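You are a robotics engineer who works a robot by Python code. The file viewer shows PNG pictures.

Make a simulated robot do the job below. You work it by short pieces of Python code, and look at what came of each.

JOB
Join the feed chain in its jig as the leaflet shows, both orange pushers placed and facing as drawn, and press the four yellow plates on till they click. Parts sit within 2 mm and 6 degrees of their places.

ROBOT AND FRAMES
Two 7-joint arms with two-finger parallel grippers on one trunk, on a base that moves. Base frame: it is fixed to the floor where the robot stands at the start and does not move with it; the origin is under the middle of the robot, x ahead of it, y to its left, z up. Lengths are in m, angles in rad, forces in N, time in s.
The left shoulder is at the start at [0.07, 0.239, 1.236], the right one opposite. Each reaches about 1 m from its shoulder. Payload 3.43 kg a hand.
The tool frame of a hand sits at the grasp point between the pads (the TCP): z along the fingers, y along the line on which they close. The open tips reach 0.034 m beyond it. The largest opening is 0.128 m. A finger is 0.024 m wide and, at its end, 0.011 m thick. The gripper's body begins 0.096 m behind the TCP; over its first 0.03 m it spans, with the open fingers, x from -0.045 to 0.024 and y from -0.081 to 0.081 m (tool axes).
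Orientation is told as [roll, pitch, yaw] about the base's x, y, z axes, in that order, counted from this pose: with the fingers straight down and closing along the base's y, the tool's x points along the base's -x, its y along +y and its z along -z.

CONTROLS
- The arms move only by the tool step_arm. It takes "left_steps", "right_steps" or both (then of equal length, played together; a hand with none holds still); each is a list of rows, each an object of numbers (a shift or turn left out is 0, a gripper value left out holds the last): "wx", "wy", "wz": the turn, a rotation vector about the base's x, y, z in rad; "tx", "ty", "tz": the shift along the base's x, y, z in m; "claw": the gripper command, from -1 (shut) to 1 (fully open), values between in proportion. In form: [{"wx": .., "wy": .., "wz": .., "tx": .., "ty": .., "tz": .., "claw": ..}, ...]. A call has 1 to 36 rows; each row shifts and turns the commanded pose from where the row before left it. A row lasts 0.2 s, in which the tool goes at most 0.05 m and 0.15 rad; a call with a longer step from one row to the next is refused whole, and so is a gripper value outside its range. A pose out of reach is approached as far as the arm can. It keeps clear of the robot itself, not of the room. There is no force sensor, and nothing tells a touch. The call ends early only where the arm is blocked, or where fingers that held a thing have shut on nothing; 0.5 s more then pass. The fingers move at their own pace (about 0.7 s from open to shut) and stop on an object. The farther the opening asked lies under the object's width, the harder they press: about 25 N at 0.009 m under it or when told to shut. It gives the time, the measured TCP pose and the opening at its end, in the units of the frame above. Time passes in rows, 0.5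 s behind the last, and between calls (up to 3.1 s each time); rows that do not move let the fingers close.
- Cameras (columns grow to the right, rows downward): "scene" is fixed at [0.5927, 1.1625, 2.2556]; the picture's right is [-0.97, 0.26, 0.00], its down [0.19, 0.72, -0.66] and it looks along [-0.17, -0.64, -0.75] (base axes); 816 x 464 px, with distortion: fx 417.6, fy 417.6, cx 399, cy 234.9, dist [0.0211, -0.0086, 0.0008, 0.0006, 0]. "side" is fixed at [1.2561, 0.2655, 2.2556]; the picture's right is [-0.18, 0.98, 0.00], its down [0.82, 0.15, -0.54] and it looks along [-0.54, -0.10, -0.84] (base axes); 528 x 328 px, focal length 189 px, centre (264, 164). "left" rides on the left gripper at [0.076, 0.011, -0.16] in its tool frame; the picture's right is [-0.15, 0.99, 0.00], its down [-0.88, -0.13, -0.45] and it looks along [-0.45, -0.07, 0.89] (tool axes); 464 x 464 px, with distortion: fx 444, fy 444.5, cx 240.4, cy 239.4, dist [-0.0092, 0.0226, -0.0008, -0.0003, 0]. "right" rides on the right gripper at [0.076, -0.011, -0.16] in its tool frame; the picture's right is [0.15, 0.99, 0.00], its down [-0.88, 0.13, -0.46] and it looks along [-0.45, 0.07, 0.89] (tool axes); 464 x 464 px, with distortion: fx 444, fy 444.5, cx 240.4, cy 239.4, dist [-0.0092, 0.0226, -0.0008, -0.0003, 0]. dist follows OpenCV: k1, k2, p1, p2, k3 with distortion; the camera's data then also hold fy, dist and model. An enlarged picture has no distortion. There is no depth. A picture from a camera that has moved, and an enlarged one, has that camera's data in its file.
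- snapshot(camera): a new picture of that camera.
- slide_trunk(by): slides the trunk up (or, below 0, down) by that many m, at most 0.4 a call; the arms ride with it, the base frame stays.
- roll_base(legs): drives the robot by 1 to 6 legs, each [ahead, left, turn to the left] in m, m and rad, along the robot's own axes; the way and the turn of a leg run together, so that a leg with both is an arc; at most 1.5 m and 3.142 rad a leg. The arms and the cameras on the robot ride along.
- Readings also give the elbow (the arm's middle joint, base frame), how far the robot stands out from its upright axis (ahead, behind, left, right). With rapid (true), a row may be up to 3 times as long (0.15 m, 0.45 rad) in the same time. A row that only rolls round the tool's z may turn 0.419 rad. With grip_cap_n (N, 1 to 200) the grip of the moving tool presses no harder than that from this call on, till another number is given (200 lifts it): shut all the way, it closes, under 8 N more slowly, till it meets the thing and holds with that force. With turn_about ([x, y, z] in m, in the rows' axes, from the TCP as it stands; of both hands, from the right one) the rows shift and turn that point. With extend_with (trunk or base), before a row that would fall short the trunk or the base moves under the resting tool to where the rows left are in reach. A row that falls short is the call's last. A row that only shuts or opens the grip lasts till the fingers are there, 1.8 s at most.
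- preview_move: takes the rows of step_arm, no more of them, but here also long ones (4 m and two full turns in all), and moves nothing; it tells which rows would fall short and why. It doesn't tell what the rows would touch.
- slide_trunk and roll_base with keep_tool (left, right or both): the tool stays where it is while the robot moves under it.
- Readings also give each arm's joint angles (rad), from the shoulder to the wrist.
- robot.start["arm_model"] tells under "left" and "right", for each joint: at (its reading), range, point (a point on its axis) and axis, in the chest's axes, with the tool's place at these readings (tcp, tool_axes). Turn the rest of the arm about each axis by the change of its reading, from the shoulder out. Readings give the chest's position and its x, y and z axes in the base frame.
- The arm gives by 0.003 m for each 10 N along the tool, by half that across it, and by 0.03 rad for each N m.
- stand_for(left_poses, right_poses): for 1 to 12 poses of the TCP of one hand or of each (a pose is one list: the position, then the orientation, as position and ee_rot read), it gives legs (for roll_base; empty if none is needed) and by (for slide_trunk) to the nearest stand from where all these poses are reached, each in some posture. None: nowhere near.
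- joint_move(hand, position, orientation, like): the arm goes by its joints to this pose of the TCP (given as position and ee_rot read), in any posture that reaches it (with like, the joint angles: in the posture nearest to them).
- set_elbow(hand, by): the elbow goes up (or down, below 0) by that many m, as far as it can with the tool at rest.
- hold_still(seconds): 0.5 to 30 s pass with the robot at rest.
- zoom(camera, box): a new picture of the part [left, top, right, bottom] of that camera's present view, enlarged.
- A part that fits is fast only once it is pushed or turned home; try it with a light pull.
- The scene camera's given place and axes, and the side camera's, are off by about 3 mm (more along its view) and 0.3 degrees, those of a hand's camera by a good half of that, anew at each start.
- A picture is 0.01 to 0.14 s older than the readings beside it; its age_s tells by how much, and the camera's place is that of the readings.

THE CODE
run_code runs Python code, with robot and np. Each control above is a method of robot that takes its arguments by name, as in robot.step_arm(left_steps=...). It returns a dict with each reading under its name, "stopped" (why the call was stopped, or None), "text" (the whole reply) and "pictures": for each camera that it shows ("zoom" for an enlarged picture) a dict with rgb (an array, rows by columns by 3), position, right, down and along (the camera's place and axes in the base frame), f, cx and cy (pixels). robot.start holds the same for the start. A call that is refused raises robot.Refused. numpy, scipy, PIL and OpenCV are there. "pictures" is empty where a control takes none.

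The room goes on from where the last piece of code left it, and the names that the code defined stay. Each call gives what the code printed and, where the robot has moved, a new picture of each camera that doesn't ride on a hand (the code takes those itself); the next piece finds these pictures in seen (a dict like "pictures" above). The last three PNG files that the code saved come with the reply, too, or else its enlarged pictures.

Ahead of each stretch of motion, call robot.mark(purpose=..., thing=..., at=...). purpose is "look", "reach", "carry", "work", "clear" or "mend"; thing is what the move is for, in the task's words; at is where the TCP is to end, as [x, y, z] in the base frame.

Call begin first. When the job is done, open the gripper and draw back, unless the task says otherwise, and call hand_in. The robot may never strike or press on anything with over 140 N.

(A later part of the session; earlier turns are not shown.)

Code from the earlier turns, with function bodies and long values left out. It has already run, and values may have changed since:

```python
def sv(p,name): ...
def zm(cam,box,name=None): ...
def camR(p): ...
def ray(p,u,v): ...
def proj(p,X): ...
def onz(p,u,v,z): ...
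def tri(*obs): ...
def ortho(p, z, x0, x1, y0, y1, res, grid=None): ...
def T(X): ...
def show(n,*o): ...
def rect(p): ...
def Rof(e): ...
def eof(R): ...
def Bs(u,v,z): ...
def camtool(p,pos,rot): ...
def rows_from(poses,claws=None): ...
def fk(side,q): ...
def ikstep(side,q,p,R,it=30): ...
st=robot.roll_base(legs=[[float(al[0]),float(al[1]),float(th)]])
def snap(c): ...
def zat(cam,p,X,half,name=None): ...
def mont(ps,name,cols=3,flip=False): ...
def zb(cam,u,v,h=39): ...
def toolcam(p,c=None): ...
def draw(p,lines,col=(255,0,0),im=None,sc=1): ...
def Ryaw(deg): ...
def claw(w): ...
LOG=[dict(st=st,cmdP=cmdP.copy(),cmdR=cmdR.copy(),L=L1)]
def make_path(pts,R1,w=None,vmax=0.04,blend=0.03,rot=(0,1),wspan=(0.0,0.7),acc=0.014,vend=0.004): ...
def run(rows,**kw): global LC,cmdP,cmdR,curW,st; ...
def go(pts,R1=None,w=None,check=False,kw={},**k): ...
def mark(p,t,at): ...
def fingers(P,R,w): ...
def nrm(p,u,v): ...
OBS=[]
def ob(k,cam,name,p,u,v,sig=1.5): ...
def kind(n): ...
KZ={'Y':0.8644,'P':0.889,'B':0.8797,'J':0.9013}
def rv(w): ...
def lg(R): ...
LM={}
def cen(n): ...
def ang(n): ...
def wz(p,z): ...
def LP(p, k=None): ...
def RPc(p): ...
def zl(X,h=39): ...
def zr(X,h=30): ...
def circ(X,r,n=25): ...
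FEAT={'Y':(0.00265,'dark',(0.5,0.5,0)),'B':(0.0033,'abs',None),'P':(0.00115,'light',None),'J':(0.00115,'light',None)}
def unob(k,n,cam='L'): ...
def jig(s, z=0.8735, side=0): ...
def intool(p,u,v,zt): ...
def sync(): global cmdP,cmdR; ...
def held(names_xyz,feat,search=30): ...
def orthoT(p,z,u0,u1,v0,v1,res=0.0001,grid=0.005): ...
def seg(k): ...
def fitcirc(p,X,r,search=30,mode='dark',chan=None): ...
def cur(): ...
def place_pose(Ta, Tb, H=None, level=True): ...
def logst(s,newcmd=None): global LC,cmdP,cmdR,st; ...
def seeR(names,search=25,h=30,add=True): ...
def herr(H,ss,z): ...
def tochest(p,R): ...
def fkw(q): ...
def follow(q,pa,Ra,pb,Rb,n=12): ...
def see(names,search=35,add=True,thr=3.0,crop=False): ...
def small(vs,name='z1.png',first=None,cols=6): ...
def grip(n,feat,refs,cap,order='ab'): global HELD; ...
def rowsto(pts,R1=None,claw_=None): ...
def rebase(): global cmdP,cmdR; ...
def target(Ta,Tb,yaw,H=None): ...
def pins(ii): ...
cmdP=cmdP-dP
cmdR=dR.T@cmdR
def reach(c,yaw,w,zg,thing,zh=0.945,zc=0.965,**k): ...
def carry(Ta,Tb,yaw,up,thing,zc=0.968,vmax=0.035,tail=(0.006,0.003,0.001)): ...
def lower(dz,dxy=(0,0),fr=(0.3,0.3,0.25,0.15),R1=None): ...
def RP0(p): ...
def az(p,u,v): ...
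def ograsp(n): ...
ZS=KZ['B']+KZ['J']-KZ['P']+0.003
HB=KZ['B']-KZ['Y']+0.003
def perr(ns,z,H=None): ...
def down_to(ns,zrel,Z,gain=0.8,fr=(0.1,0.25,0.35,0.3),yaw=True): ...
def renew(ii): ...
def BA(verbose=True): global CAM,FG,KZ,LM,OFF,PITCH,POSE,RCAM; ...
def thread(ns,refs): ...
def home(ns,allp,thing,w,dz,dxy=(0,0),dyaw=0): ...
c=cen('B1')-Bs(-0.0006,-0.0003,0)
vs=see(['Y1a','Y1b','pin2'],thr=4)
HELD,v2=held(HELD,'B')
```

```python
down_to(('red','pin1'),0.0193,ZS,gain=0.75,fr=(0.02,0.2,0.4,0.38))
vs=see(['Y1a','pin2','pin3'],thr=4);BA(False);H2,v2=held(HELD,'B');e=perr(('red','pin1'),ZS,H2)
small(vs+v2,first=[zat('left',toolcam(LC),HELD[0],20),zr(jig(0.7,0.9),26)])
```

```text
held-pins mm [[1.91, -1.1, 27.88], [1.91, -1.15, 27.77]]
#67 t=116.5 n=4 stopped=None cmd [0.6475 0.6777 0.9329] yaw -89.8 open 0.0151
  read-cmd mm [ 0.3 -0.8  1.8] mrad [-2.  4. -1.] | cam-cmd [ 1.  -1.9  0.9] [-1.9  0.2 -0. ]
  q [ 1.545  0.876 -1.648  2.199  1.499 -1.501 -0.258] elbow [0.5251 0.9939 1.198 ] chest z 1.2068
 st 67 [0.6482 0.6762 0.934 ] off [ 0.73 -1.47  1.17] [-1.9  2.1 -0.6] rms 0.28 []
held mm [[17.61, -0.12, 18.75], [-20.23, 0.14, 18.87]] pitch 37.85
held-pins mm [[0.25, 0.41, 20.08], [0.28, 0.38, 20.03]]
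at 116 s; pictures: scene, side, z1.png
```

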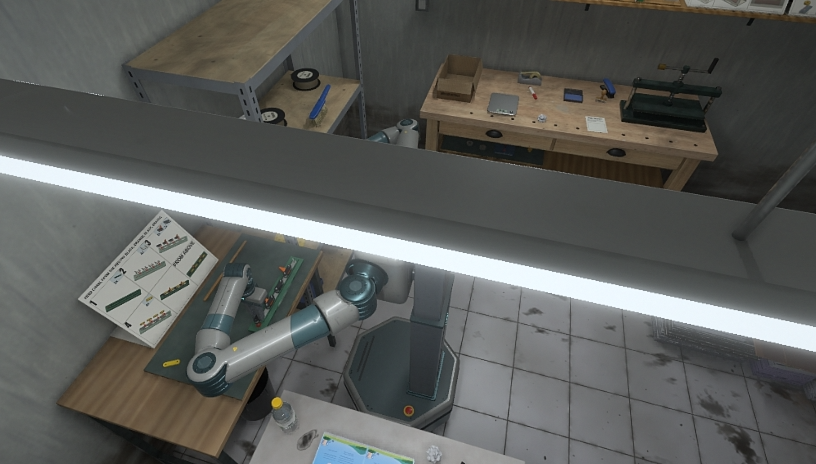

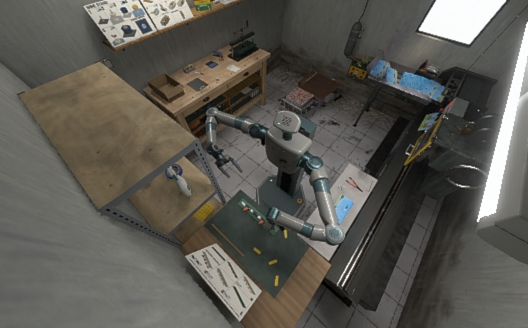

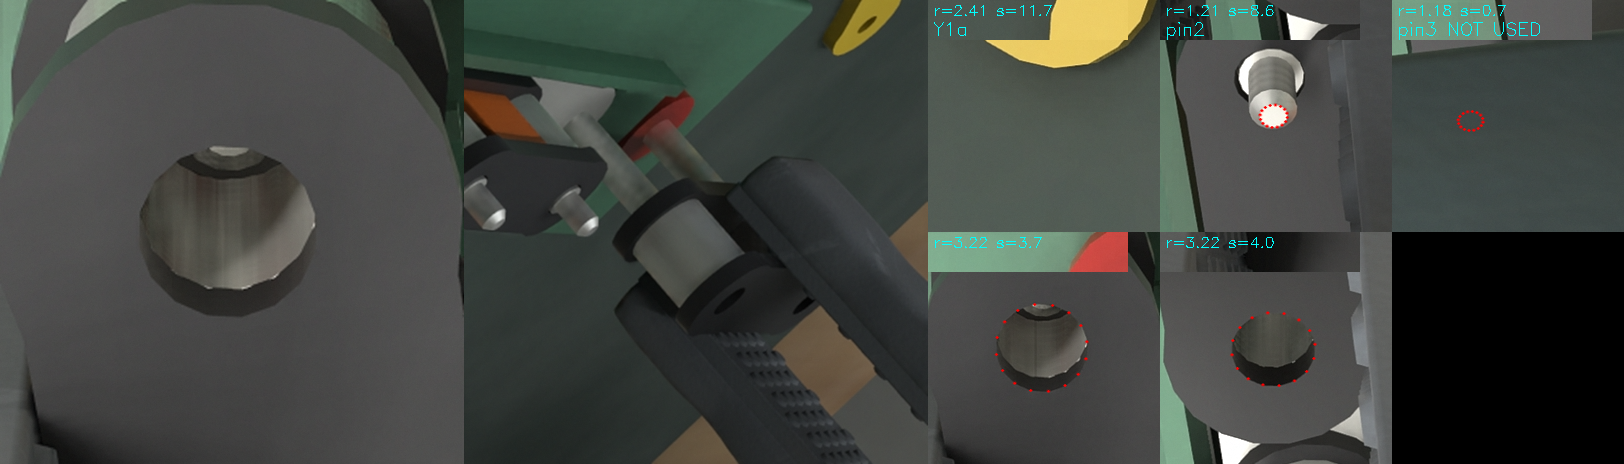

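```python
run(rowsto([cmdP+Bs(-0.0002,-0.0001,-0.0012),cmdP+Bs(-0.0003,-0.0002,-0.0022),cmdP+Bs(-0.0003,-0.0004,-0.0026),cmdP+Bs(-0.0003,-0.0005,-0.0032)]));LOG[-1]['contact']=True;BA(False)
vs=see(['Y1a','pin2'],thr=4);BA(False);H2,v2=held(HELD,'B');e=perr(('red','pin1'),ZS,H2)
small(vs+v2,first=[zat('left',toolcam(LC),HELD[0],20),zr(jig(0.7,0.9),26)])
```

```text
#68 t=117.8 n=4 stopped=None cmd [0.6472 0.6772 0.9297] yaw -89.8 open 0.0151
  read-cmd mm [-0.2 -1.3 -0.5] mrad [-2.  2. -1.] | cam-cmd [ 1.5 -1.9 -0.8] [-0.7 -2.3 -1.2]
  q [ 1.536  0.876 -1.649  2.201  1.487 -1.496 -0.257] elbow [0.5251 0.9944 1.1934] chest z 1.2068
 st 68 [0.6477 0.676  0.9294] off [ 0.53 -1.2  -0.26] [-1.3 -0.1 -1.2] rms 0.28 []
held mm [[17.61, -0.12, 18.75], [-20.25, 0.13, 18.87]] pitch 37.87
held-pins mm [[-0.19, 0.19, 15.45], [-0.19, 0.1, 15.38]]
at 118 s; pictures: scene, side, z1.png
```

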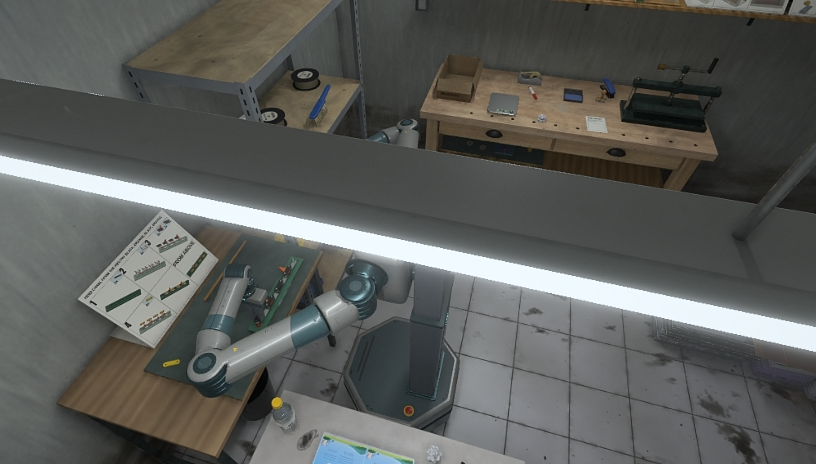

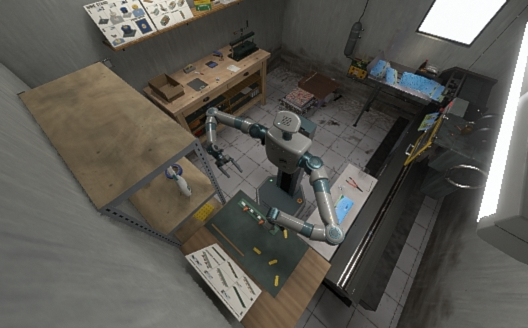

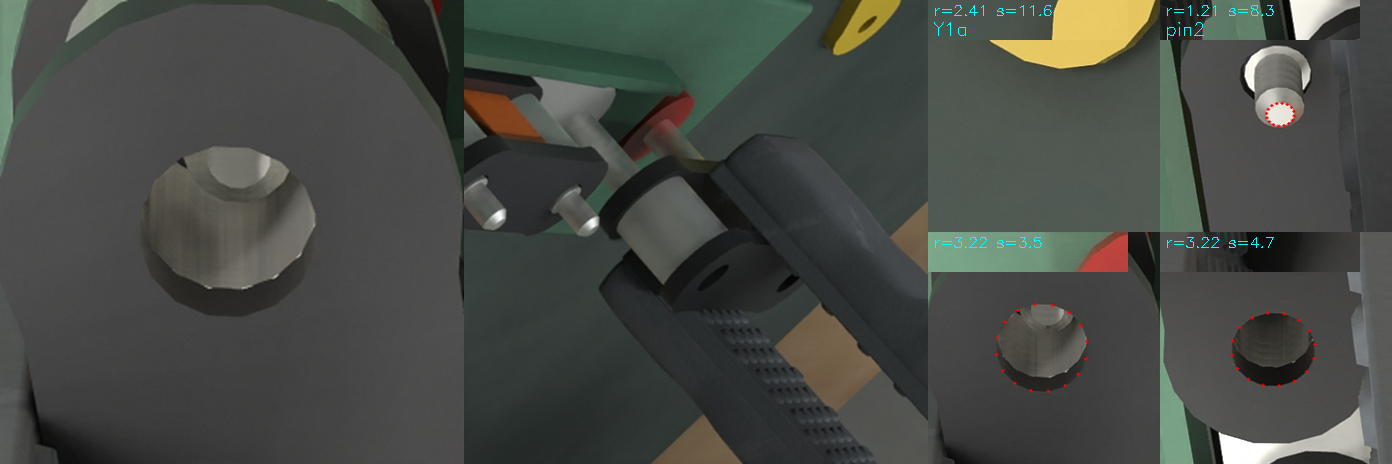

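```python
vs=home(('red','pin1'),[1,2,3,4],'black link',0.032,0.0148)
small(vs,first=[LC,zr(jig(0.7,0.89),26)])
for n in('Y1','Y2','Y3','Y4'): print(n,T(cen(n)),ang(n))
BA()
```

```text
#69 t=119.1 n=4 stopped=None cmd [0.6472 0.6772 0.9149] yaw -89.8 open 0.0151
  read-cmd mm [-0.3  0.2  0.8] mrad [-2. -6. -2.] | cam-cmd [-1.  -1.3  0.3] [-2.8 -4.  -2.6]
  q [ 1.51   0.878 -1.66   2.201  1.452 -1.478 -0.257] elbow [0.5247 0.994  1.188 ] chest z 1.2074
held-pins mm [[-1.23, 0.81, 1.47], [-1.27, 0.74, 1.44]]
#70 t=119.8 n=1 stopped=None cmd [0.6472 0.6772 0.9149] yaw -89.8 open 0.0322
  read-cmd mm [-0.8  1.   0.8] mrad [-2. -5. -2.] | cam-cmd [-1.  -0.5 -0.8] [-2.  -3.  -3.2]
  q [ 1.51   0.88  -1.662  2.203  1.45  -1.478 -0.257] elbow [0.5252 0.994  1.1866] chest z 1.2064
 st 70 [0.6457 0.6775 0.9148] off [-1.46  0.29 -0.03] [-1.9 -4.  -2.5] rms 0.28 []
{1: [0.1, 0.29, -0.01], 2: [-0.22, 0.3, 0.02], 3: [-0.47, 0.21, -0.0], 4: [-0.57, 0.22, -0.0], 5: [-0.2, 0.32, 0.0], 6: [0.05, 0.33, 0.0], 7: [-0.07, 0.31, -0.0], 8: [-0.33, 0.32, -0.0]}
Y1 [0.6113 0.7745 0.8642] 42.72950979098791
Y2 [0.8249 0.6952 0.8642] -84.56947180392116
Y3 [0.8075 0.8206 0.8642] -32.10551335270115
Y4 [0.873  0.9032 0.8642] 30.036156513499318
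mount [ 0.94 -0.45  0.47  1.76 -2.75  0.47] finger,pitch [11.73  0.81 33.91 37.99] {'Y': 0.8642, 'P': 0.8893, 'B': 0.8798, 'J': 0.9013}
 st 70 [0.6457 0.6775 0.9148] off [-1.46  0.29 -0.03] [-1.9 -4.  -2.5] rms 0.28 []
at 120 s; pictures: scene, side, z1.png
```

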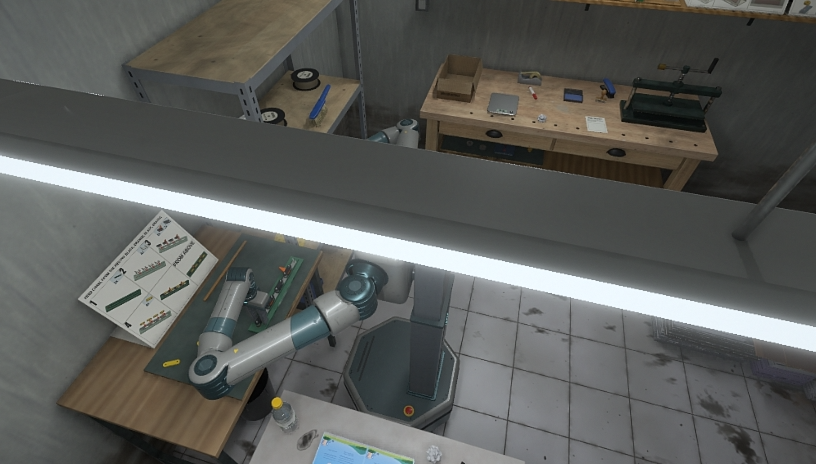

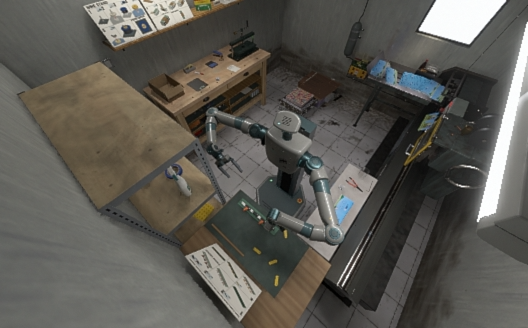

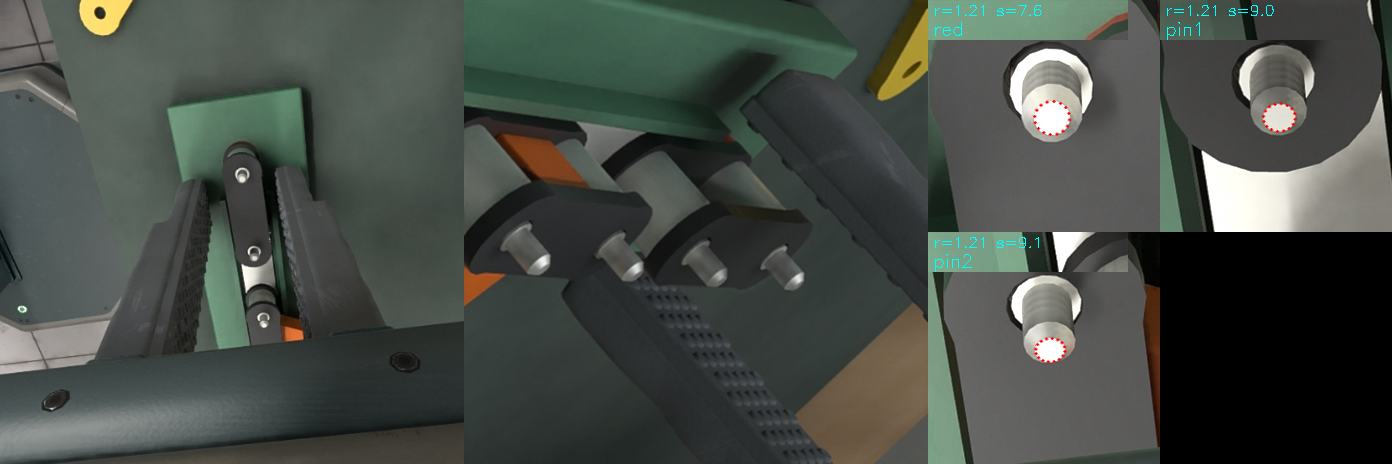

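```python
FEAT['Y']=(0.0024,'dark',(0.5,0.5,0))
reach(cen('Y1')-Bs(-0.0003,-0.0003,0),ang('Y1')-180,None,0.8955,'first yellow plate',zh=0.915,zc=0.952)
vs=see(['Y1a','Y1b','red']);BA(False);small(vs,'z2.png')
P,R=cur();o=P-cmdP
assert (len(LOG)-1,'L','Y1a') in [x[:3] for x in OBS] and (len(LOG)-1,'L','Y1b') in [x[:3] for x in OBS]
c=wz(cen('Y1'),0.8955)-0.6*o
def descend(c,R1,fr=(0.35,0.7,0.9,1.0)):
    z0=cmdP[2];run(rowsto([wz(c,z0+(c[2]-z0)*s) for s in fr],R1));BA(False)
descend(c,Ryaw(ang('Y1')-180))
vs=see(['Y1a','Y1b','red']);BA(False);P,R=cur();print((np.array([LM['Y1b'],LM['Y1a']])-P)@R*1e3)
small(vs,first=[LC,zr(wz(cen('Y1'),0.866),16)])
```

```text
#71 t=122.3 n=10 stopped=None cmd [0.6116 0.7748 0.915 ] yaw -137.3 open 0.0322
  read-cmd mm [-1.2 -2.5 -0.4] mrad [-1.4  1.5 -2.9] | cam-cmd [-1.3 -1.2 -0.7] [-0.9  4.3 -5.1]
  q [ 1.506  1.145 -1.67   2.271  1.447 -1.466 -1.285] elbow [0.4297 1.0607 1.1899] chest z 1.2084
 st 71 [0.6107 0.773  0.9145] off [-0.97 -1.86 -0.54] [-1.2  2.5 -3.9] rms 0.28 []
#72 t=123.5 n=4 stopped=None cmd [0.6119 0.7757 0.8958] yaw -137.3 open 0.0322
  read-cmd mm [-1.7 -0.1  0.1] mrad [-2.1  0.8 -4.7] | cam-cmd [-0.5  0.6  0. ] [-0.7  2.3 -4.9]
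  q [ 1.468  1.145 -1.684  2.257  1.405 -1.436 -1.292] elbow [0.4315 1.0565 1.1844] chest z 1.2085
 st 72 [0.611  0.7752 0.8958] off [-0.95 -0.5  -0.04] [-1.4  1.6 -4.7] rms 0.28 []
[[ 18.9392   0.5849  31.5318]
 [-19.0519   0.7492  31.5889]]
at 124 s; pictures: scene, side, z2.png, z1.png
```

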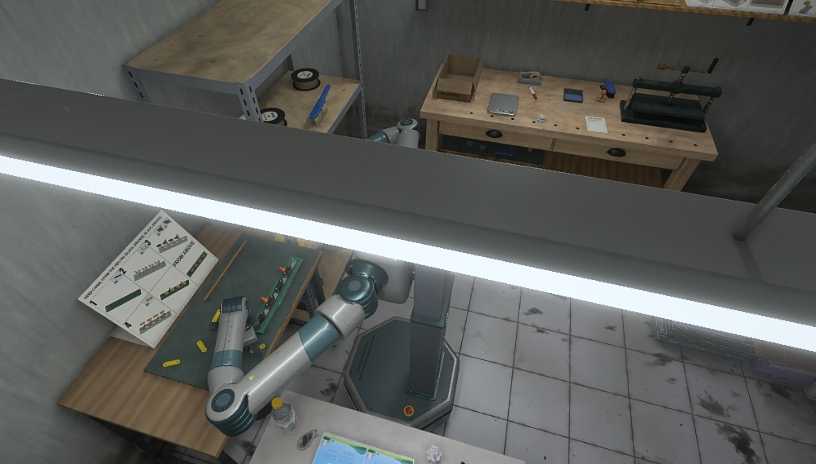

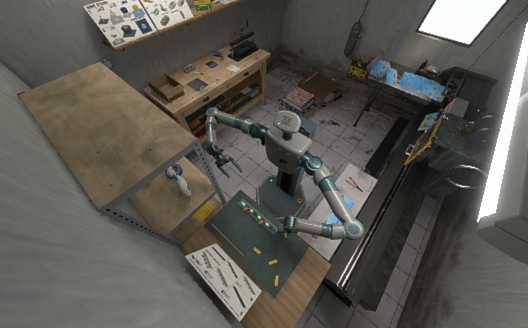

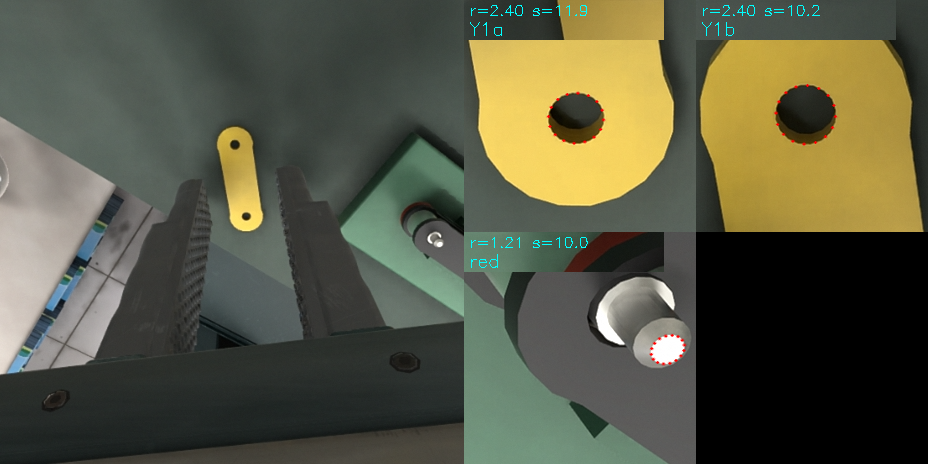

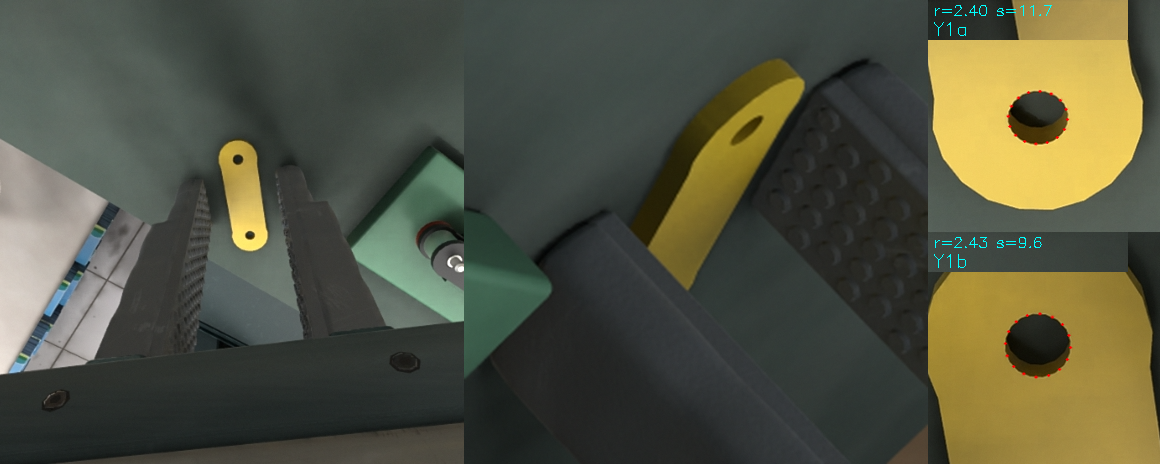

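```python
ZY=ZS+0.003
Hpre=(np.array([LM['Y1b'],LM['Y1a']])-P)@R
vs=grip('Y1','Y',['red'],200,'ba');small(vs,'z2.png')
assert 0.012<st['left_opening']<0.018 and abs(np.linalg.norm(HELD[0]-HELD[1])-0.038)<0.0004
HELD[:,2]=(HELD[:,2]+2*Hpre[:,2])/3;HELD,_=held(HELD,'Y')
BIAS=Bs(-0.0004,-0.0012,0.0002)
carry(wz(LM['pin1'],ZY),wz(LM['pin2'],ZY),-90,0.009,'first yellow plate',zc=0.96,vmax=0.03,tail=(0.003,0.002,0.001))
vs=see(['red','pin3','pin4'],thr=4);BA(False)
HELD,v2=held(HELD,'Y')
perr(('pin1','pin2'),ZY);small(vs+v2,first=[LC,zr(jig(1.7,0.9),24)])
```

```text
#73 t=124.1 n=1 stopped=None cmd [0.6119 0.7757 0.8958] yaw -137.3 open 0.0153
  read-cmd mm [-1.8 -0.1  0.1] mrad [-2.1  0.8 -4.7] | cam-cmd [-0.7  0.7  0.1] [-0.4  1.2 -5.3]
  q [ 1.468  1.145 -1.684  2.258  1.405 -1.436 -1.292] elbow [0.432  1.0609 1.1826] chest z 1.2084
held mm [[19.14, -0.09, 31.63], [-19.08, -0.03, 31.67]] pitch 38.22
held mm [[19.18, -0.08, 31.57], [-19.06, -0.03, 31.62]] pitch 38.24
#74 t=127.1 n=13 stopped=None cmd [0.6482 0.6379 0.9386] yaw -90.5 open 0.0152
  read-cmd mm [-0.   0.9 -0.7] mrad [ 1.1  5.  -3.4] | cam-cmd [ 0.5 -1.2 -0.7] [-1.9  6.3 -3.2]
  q [ 1.539  0.782 -1.637  2.19   1.503 -1.511 -0.19 ] elbow [0.5557 0.9647 1.1976] chest z 1.2092
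 st 74 [0.6481 0.6377 0.9379] off [-0.11 -0.18 -0.63] [-0.5  5.4 -3.4] rms 0.28 []
held mm [[19.18, -0.08, 31.57], [-19.06, -0.03, 31.62]] pitch 38.24
held-pins mm [[0.18, 1.13, 8.18], [0.05, 0.88, 8.15]]
at 127 s; pictures: scene, side, z2.png, z1.png
```

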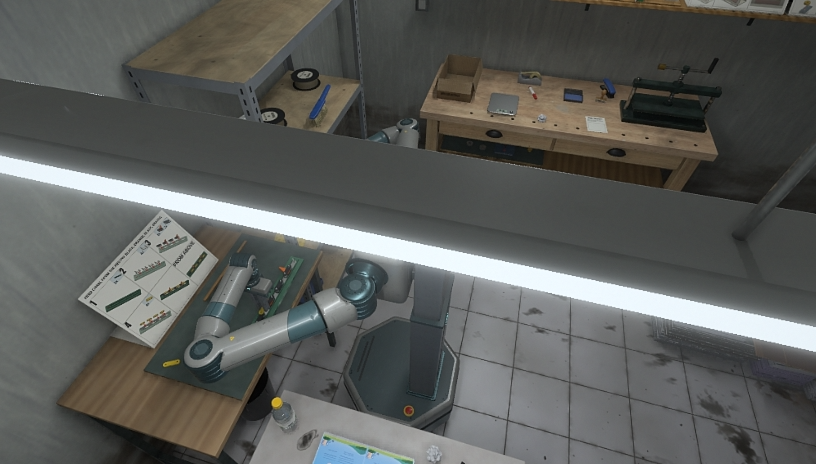

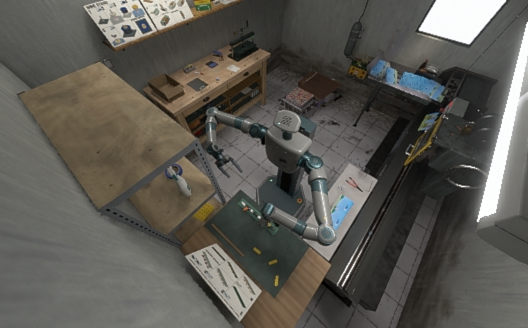

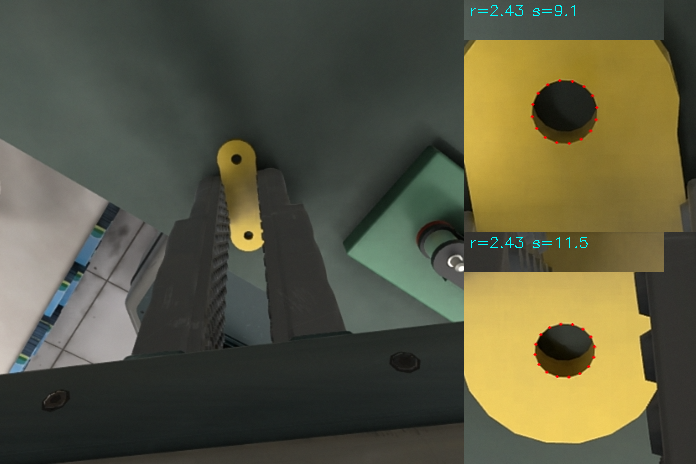

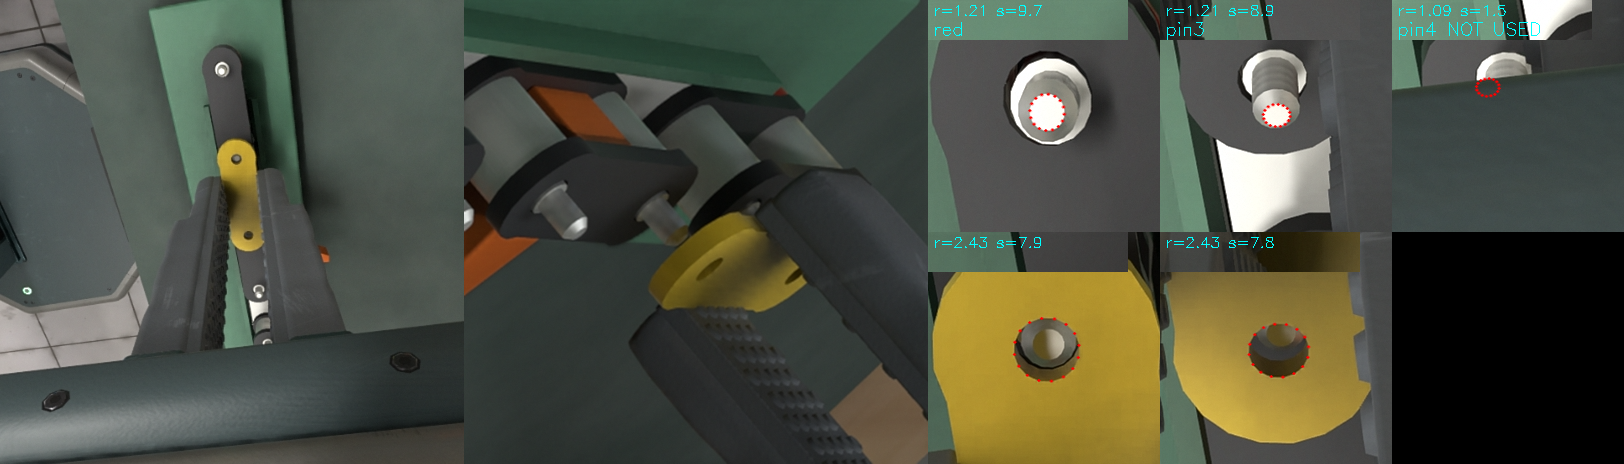

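```python
down_to(('pin1','pin2'),0.003,ZY,gain=0.75,fr=(0.02,0.28,0.35,0.35));LOG[-1]['contact']=True
vs=see(['red','pin3'],thr=4);BA(False)
H2,v2=held(HELD,'Y')
perr(('pin1','pin2'),ZY,H2);small(vs+v2,first=[LC,zr(jig(1.7,0.9),24)])
```

```text
held-pins mm [[0.18, 1.13, 8.18], [0.05, 0.88, 8.15]]
#75 t=128.6 n=4 stopped=None cmd [0.6481 0.6371 0.9334] yaw -90.4 open 0.0152
  read-cmd mm [-1.5  0.   0.2] mrad [ 1. -1.  1.] | cam-cmd [-0.4 -0.6 -0.7] [ 1.5 -1.5  0.3]
  q [ 1.531  0.778 -1.642  2.196  1.484 -1.508 -0.175] elbow [0.5553 0.9609 1.1938] chest z 1.2092
 st 75 [0.6478 0.6369 0.9332] off [-0.31 -0.23 -0.25] [ 1.3 -1.3  0.9] rms 0.28 []
held mm [[19.18, -0.08, 31.57], [-19.04, -0.02, 31.62]] pitch 38.22
held-pins mm [[-0.0, 0.37, 3.43], [0.13, 0.15, 3.34]]
at 129 s; pictures: scene, side, z1.png
```

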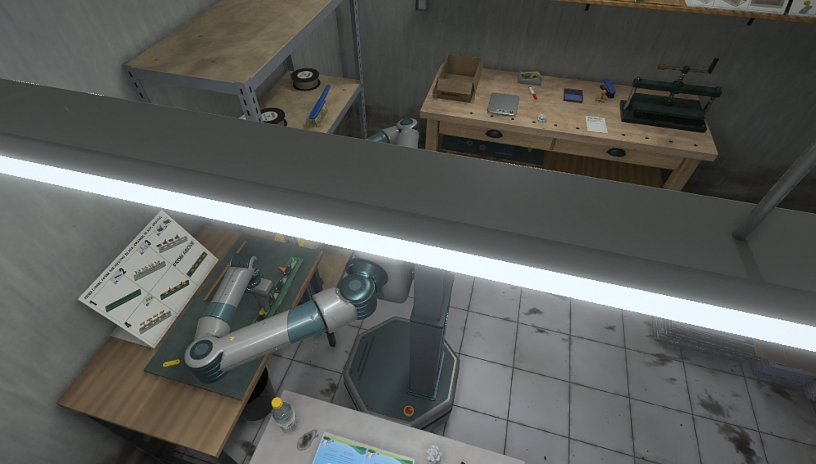

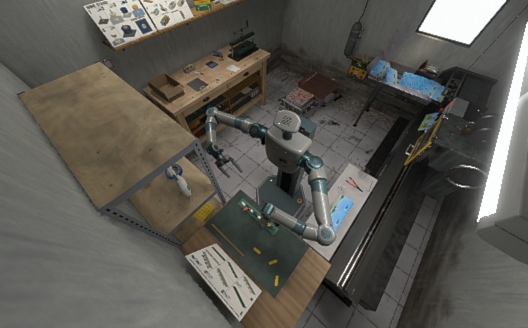

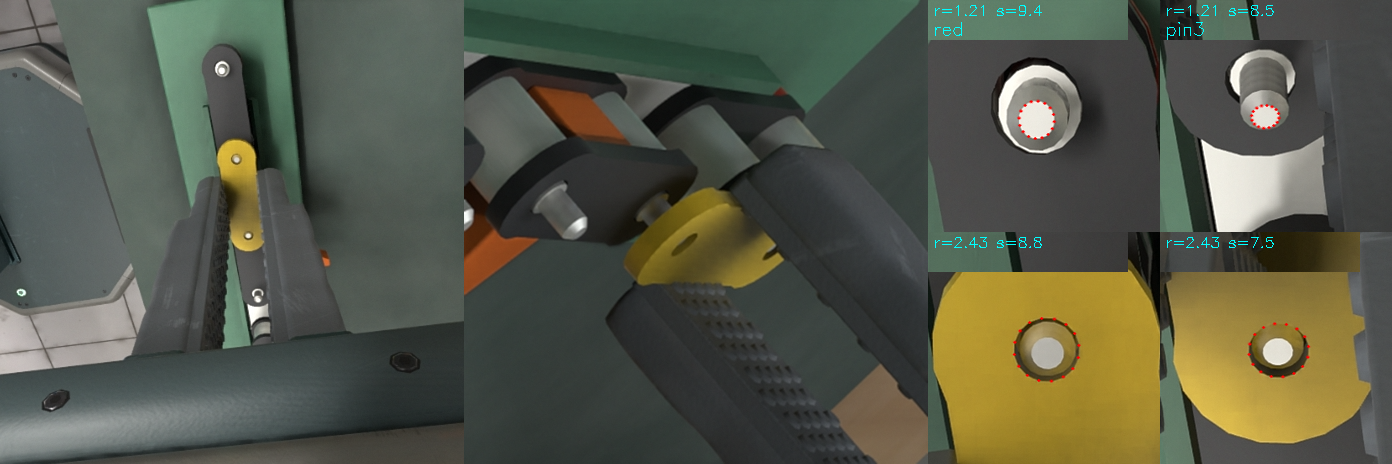

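```python
mark('work','first yellow plate',cmdP-[0,0,0.0034])
lower(0.0094,(0,0),(0.25,0.25,0.25,0.25));LOG[-1]['contact']=True
renew([1,2])
vs=see(['red','pin1','pin2','pin3'],thr=4);BA(False)
def plate_ends(P0,tool=True,search=14):
    # centres of the plate's round ends from their outer top edges
    out=[];vs=[]
    for i,X in enumerate(P0):
        z=zat('left',toolcam(LC),X,39) if tool else zl(X);p=toolcam(z) if tool else LP(z)
        vs.append(draw(p,[circ(X,0.0085,41),circ(X,0.0024)]))
    return vs
H2,v2=held(HELD,'Y',14)
perr(('pin1','pin2'),ZY,H2);small(vs+v2,first=[LC,zr(jig(1.7,0.9),24)]);mont(plate_ends(HELD),'z2.png',2)
```

```text
#76 t=129.5 n=4 stopped=None cmd [0.6481 0.6371 0.924 ] yaw -90.4 open 0.0152
  read-cmd mm [-1.1 -0.2  6.7] mrad [ 6. -4.  3.] | cam-cmd [-0.9  0.1  4.8] [ 6.4 -3.9 -0.3]
  q [ 1.524  0.775 -1.646  2.192  1.473 -1.506 -0.173] elbow [0.5565 0.9616 1.1916] chest z 1.2112
 st 76 [0.6476 0.6363 0.9296] off [-0.53 -0.82  5.59] [ 6.2 -4.   1.3] rms 0.28 []
held mm [[18.38, 0.46, 31.57], [-17.95, 0.52, 31.62]] pitch 36.33
held-pins mm [[0.47, -0.8, -0.03], [0.57, 0.86, -0.31]]
at 130 s; pictures: scene, side, z1.png, z2.png
```

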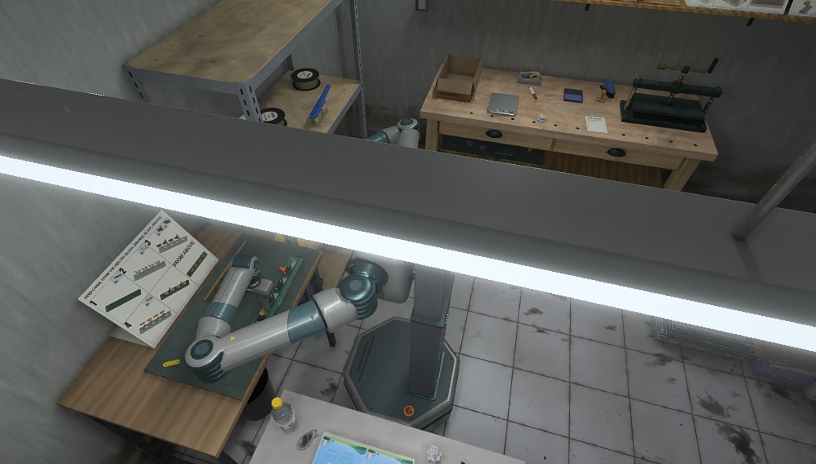

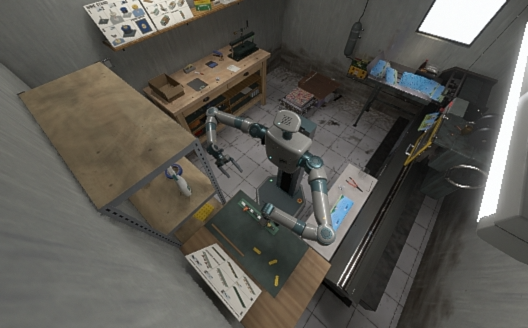

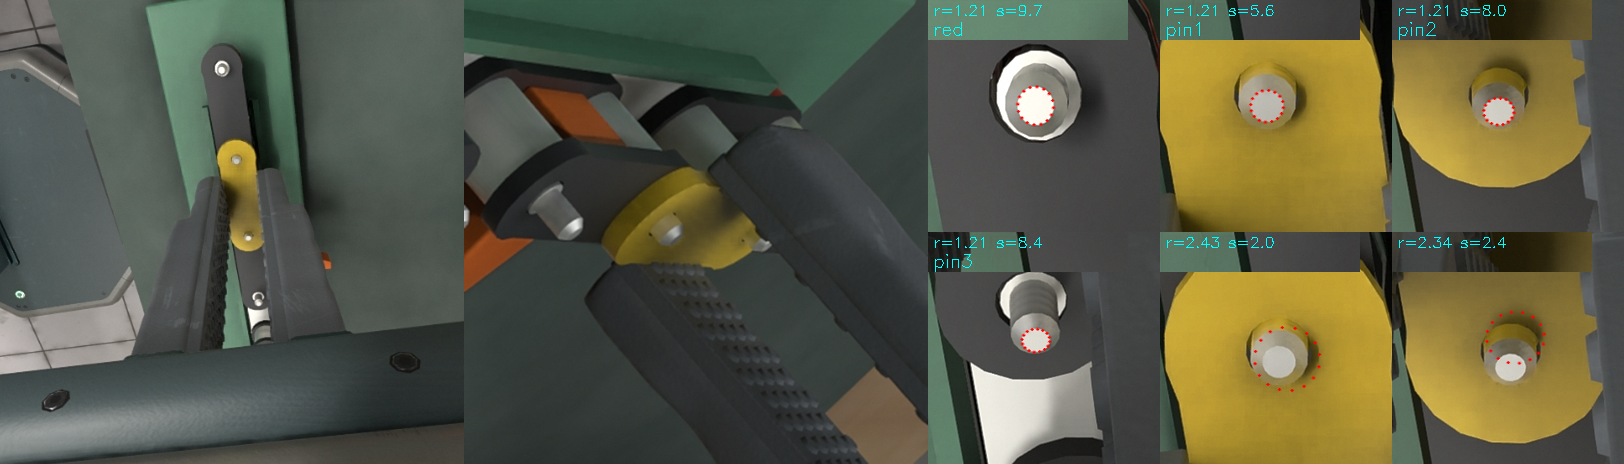

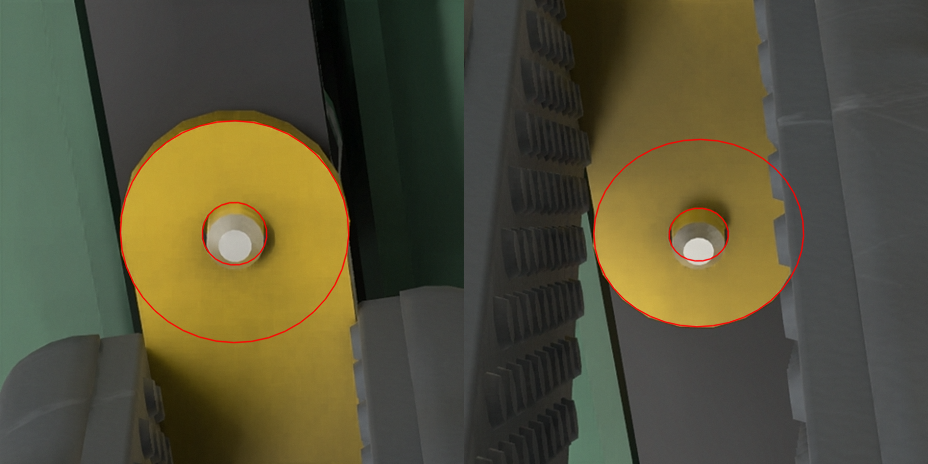

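```python
RA=zr(jig(1.7,0.89),24)
run([dict(tz=-0.003),dict(tz=0.0),dict(tz=0.005),dict(tz=0.0035),dict(tz=0.0018)]);LOG[-1]['contact']=True;BA(False)
vs=see(['red'],thr=4);BA(False);perr(('pin1','pin2'),ZY)
RB=zr(jig(1.7,0.89),24)
mont(plate_ends(HELD)+[RA,RB],'z1.png',4)
```

```text
#77 t=130.7 n=5 stopped=None cmd [0.6481 0.6371 0.9313] yaw -90.4 open 0.0152
  read-cmd mm [-0.9 -0.6 -0.5] mrad [ 6. -6.  3.] | cam-cmd [-0.7 -0.2 -2.4] [ 5.1 -4.9 -0.7]
  q [ 1.524  0.775 -1.642  2.196  1.473 -1.508 -0.169] elbow [0.5549 0.9634 1.192 ] chest z 1.2102
 st 77 [0.6478 0.636  0.9299] off [-0.35 -1.07 -1.41] [ 5.5 -5.5  1.1] rms 0.28 []
held-pins mm [[0.18, -0.3, 0.25], [0.26, -0.55, -0.01]]
at 131 s; pictures: scene, side, z1.png
```

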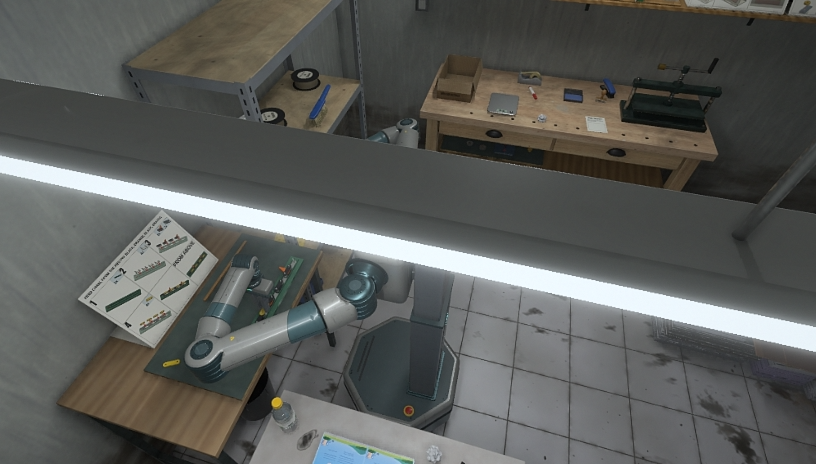

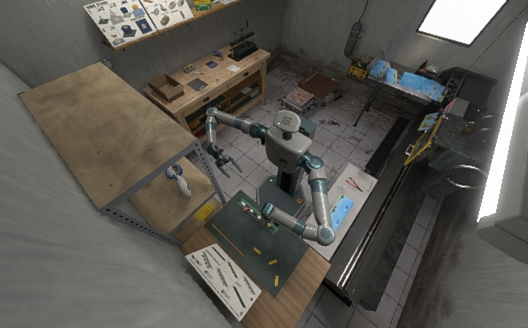

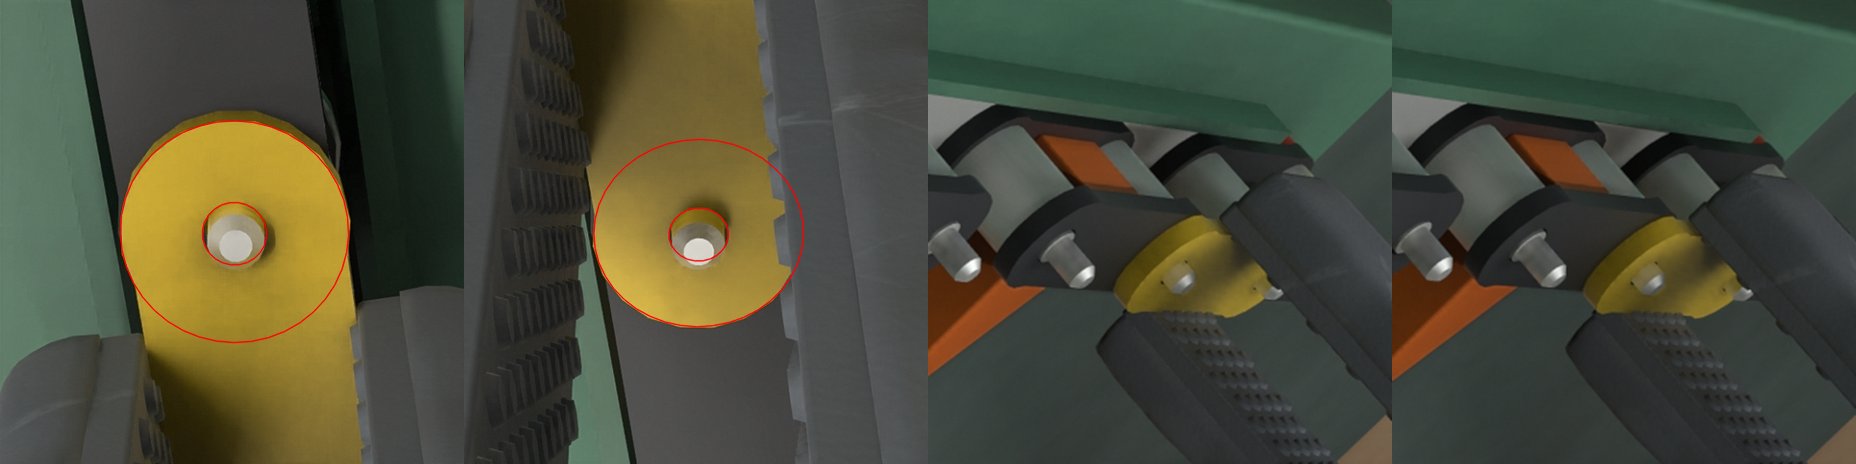

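```python
run([dict(tz=0.0008),dict(tz=0.0007)]);LOG[-1]['contact']=True;BA(False)
vs=see(['red'],thr=4);BA(False);perr(('pin1','pin2'),ZY)
RB=zr(jig(1.7,0.89),24)
mont(plate_ends(HELD)+[RA,RB],'z1.png',4)
```

```text
#78 t=131.5 n=2 stopped=None cmd [0.6481 0.6371 0.9328] yaw -90.4 open 0.0152
  read-cmd mm [-1.8 -1.1 -0.6] mrad [ 2. -1.  0.] | cam-cmd [-0.1 -0.5 -1.7] [ 3.5 -1.   0.3]
  q [ 1.525  0.778 -1.639  2.194  1.482 -1.51  -0.175] elbow [0.5566 0.9618 1.1924] chest z 1.2104
 st 78 [0.6476 0.6362 0.9316] off [-0.53 -0.88 -1.15] [ 2.7 -1.   0.1] rms 0.28 []
held-pins mm [[-0.1, -0.2, 1.96], [-0.07, -0.45, 1.8]]
at 131 s; pictures: scene, side, z1.png
```

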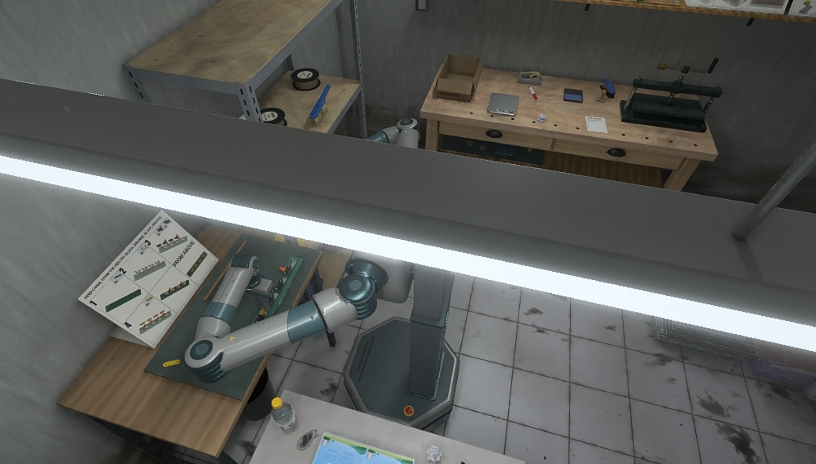

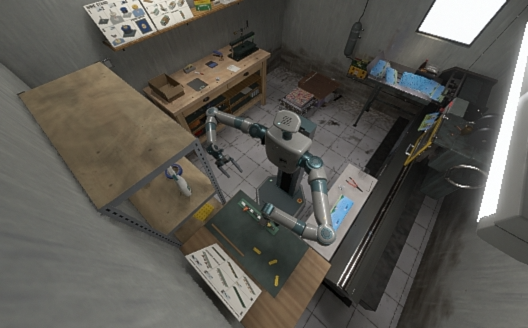

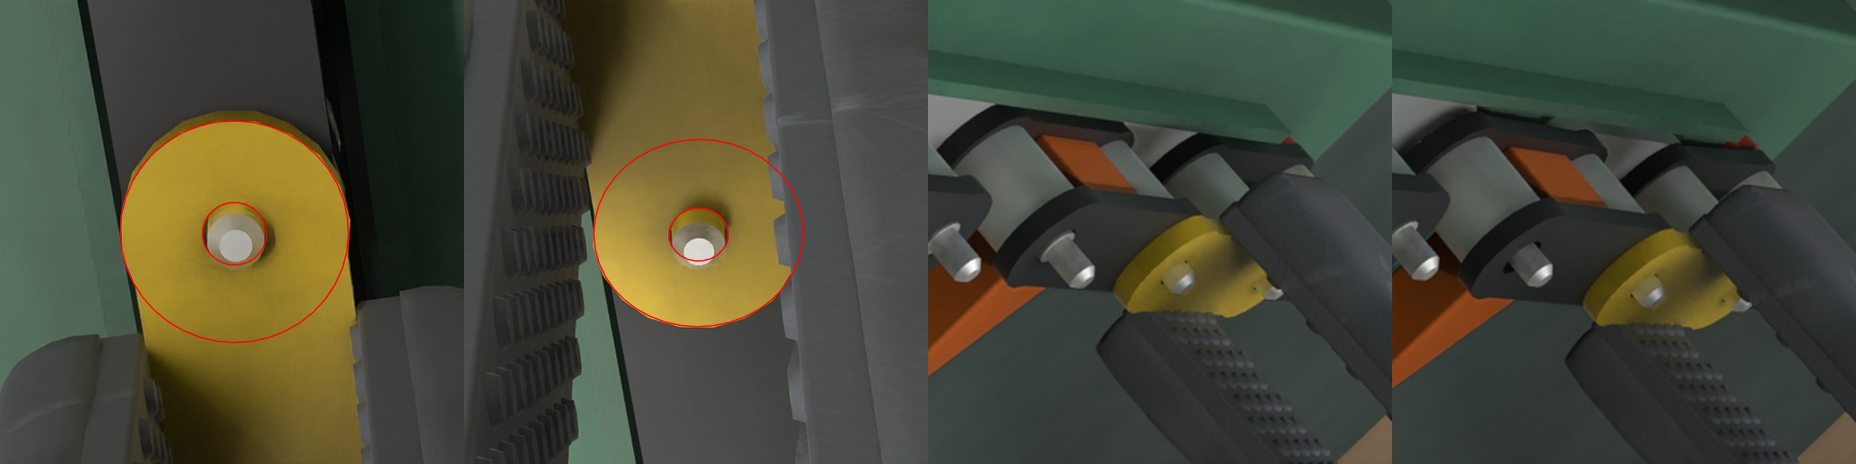

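```python
def setback(thing,dz,allp):
    run([dict(tz=-dz*0.6),dict(tz=-dz*0.4)]);LOG[-1]['contact']=True
    mark('clear',thing,cmdP)
    run([dict(claw=claw(0.032))]);renew(allp);BA(False)
    vs=see(['red']+['pin%d'%i for i in range(1,9)],thr=4);BA(False);pins(range(1,9));return vs
def has(n): return (len(LOG)-1,'L',n) in [x[:3] for x in OBS]
def reachY(n,yaw,thing,refs,order):
    global Hpre
    reach(cen(n)-Bs(-0.0003,-0.0006,0),yaw,None,0.8955,thing,zh=0.915,zc=0.955)
    vs=see([n+'a',n+'b']+refs,search=45);BA(False)
    if not(has(n+'a') and has(n+'b')): small(vs);raise Exception('plate not where expected')
    o=cur()[0]-cmdP
    descend(wz(cen(n),0.8955)-0.5*o,Ryaw(yaw))
    vs=see([n+'a',n+'b']+refs);BA(False);P,R=cur();Hpre=(np.array([LM[n+order[0]],LM[n+order[1]]])-P)@R;print(Hpre*1e3)
    return vs
vs=setback('first yellow plate',0.003,[1,2,3,4]);small(vs,'z2.png',first=[LC,zr(jig(1.7,0.89),24)])
vs=reachY('Y4',ang('Y4')-180,'second yellow plate',['Y3a','Y3b'],'ba');small(vs,first=[LC,zr(jig(1.7,0.89),24)])
```

```text
#79 t=132.1 n=2 stopped=None cmd [0.6481 0.6371 0.9298] yaw -90.4 open 0.0152
  read-cmd mm [-1.6 -1.4  0.3] mrad [ 4. -3. -0.] | cam-cmd [ 1.  -1.5 -0.5] [ 1.9 -4.7  0.1]
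  q [ 1.522  0.778 -1.641  2.197  1.473 -1.508 -0.169] elbow [0.5556 0.9618 1.1903] chest z 1.2105
#80 t=132.7 n=1 stopped=None cmd [0.6481 0.6371 0.9298] yaw -90.4 open 0.032
  read-cmd mm [-1.6 -0.2 -1.1] mrad [1. 3. 3.] | cam-cmd [-2.  -1.3 -0.7] [1.  3.7 1.7]
  q [ 1.52   0.777 -1.641  2.192  1.48  -1.506 -0.176] elbow [0.5556 0.9618 1.1903] chest z 1.2105
 st 80 [0.6471 0.6365 0.9288] off [-1.04 -0.63 -0.96] [1.  3.3 2.4] rms 0.27 []
{1: [-0.35, 0.14, 0.0], 2: [-0.56, 0.14, 0.01], 3: [-0.42, 0.24, -0.01], 4: [-0.55, 0.24, -0.0], 5: [-0.14, 0.28, 0.0], 6: [0.1, 0.28, 0.0], 7: [-0.01, 0.26, -0.0], 8: [-0.27, 0.27, -0.0]}
#81 t=135.9 n=13 stopped=None cmd [0.8732 0.9038 0.915 ] yaw 210.0 open 0.032
  read-cmd mm [-0.1  0.9  1.1] mrad [ 2.7 -0.7 -3.3] | cam-cmd [-0.1  0.3  0.1] [ 3.5 -0.8 -2.5]
  q [ 1.522  0.827 -1.63   1.164  1.574 -1.466 -2.3  ] elbow [0.5382 0.9783 1.1876] chest z 1.2058
 st 81 [0.8729 0.9039 0.9155] off [-0.31  0.05  0.47] [ 3.  -0.6 -2.7] rms 0.27 []
#82 t=137.0 n=4 stopped=None cmd [0.8731 0.9033 0.8953] yaw 210.0 open 0.032
  read-cmd mm [-0.7  1.4  0.7] mrad [ 1.7  1.  -3.3] | cam-cmd [-1.2 -0.4 -0.2] [ 1.   1.7 -3.9]
  q [ 1.489  0.822 -1.628  1.155  1.564 -1.438 -2.3  ] elbow [0.5438 0.9744 1.1779] chest z 1.2058
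 st 82 [0.8729 0.9029 0.8955] off [-0.23 -0.36  0.19] [ 1.4  1.2 -3.6] rms 0.27 []
[[ 19.2489  -0.4277  31.2156]
 [-18.7466  -0.2691  31.2621]]
at 137 s; pictures: scene, side, z2.png, z1.png
```

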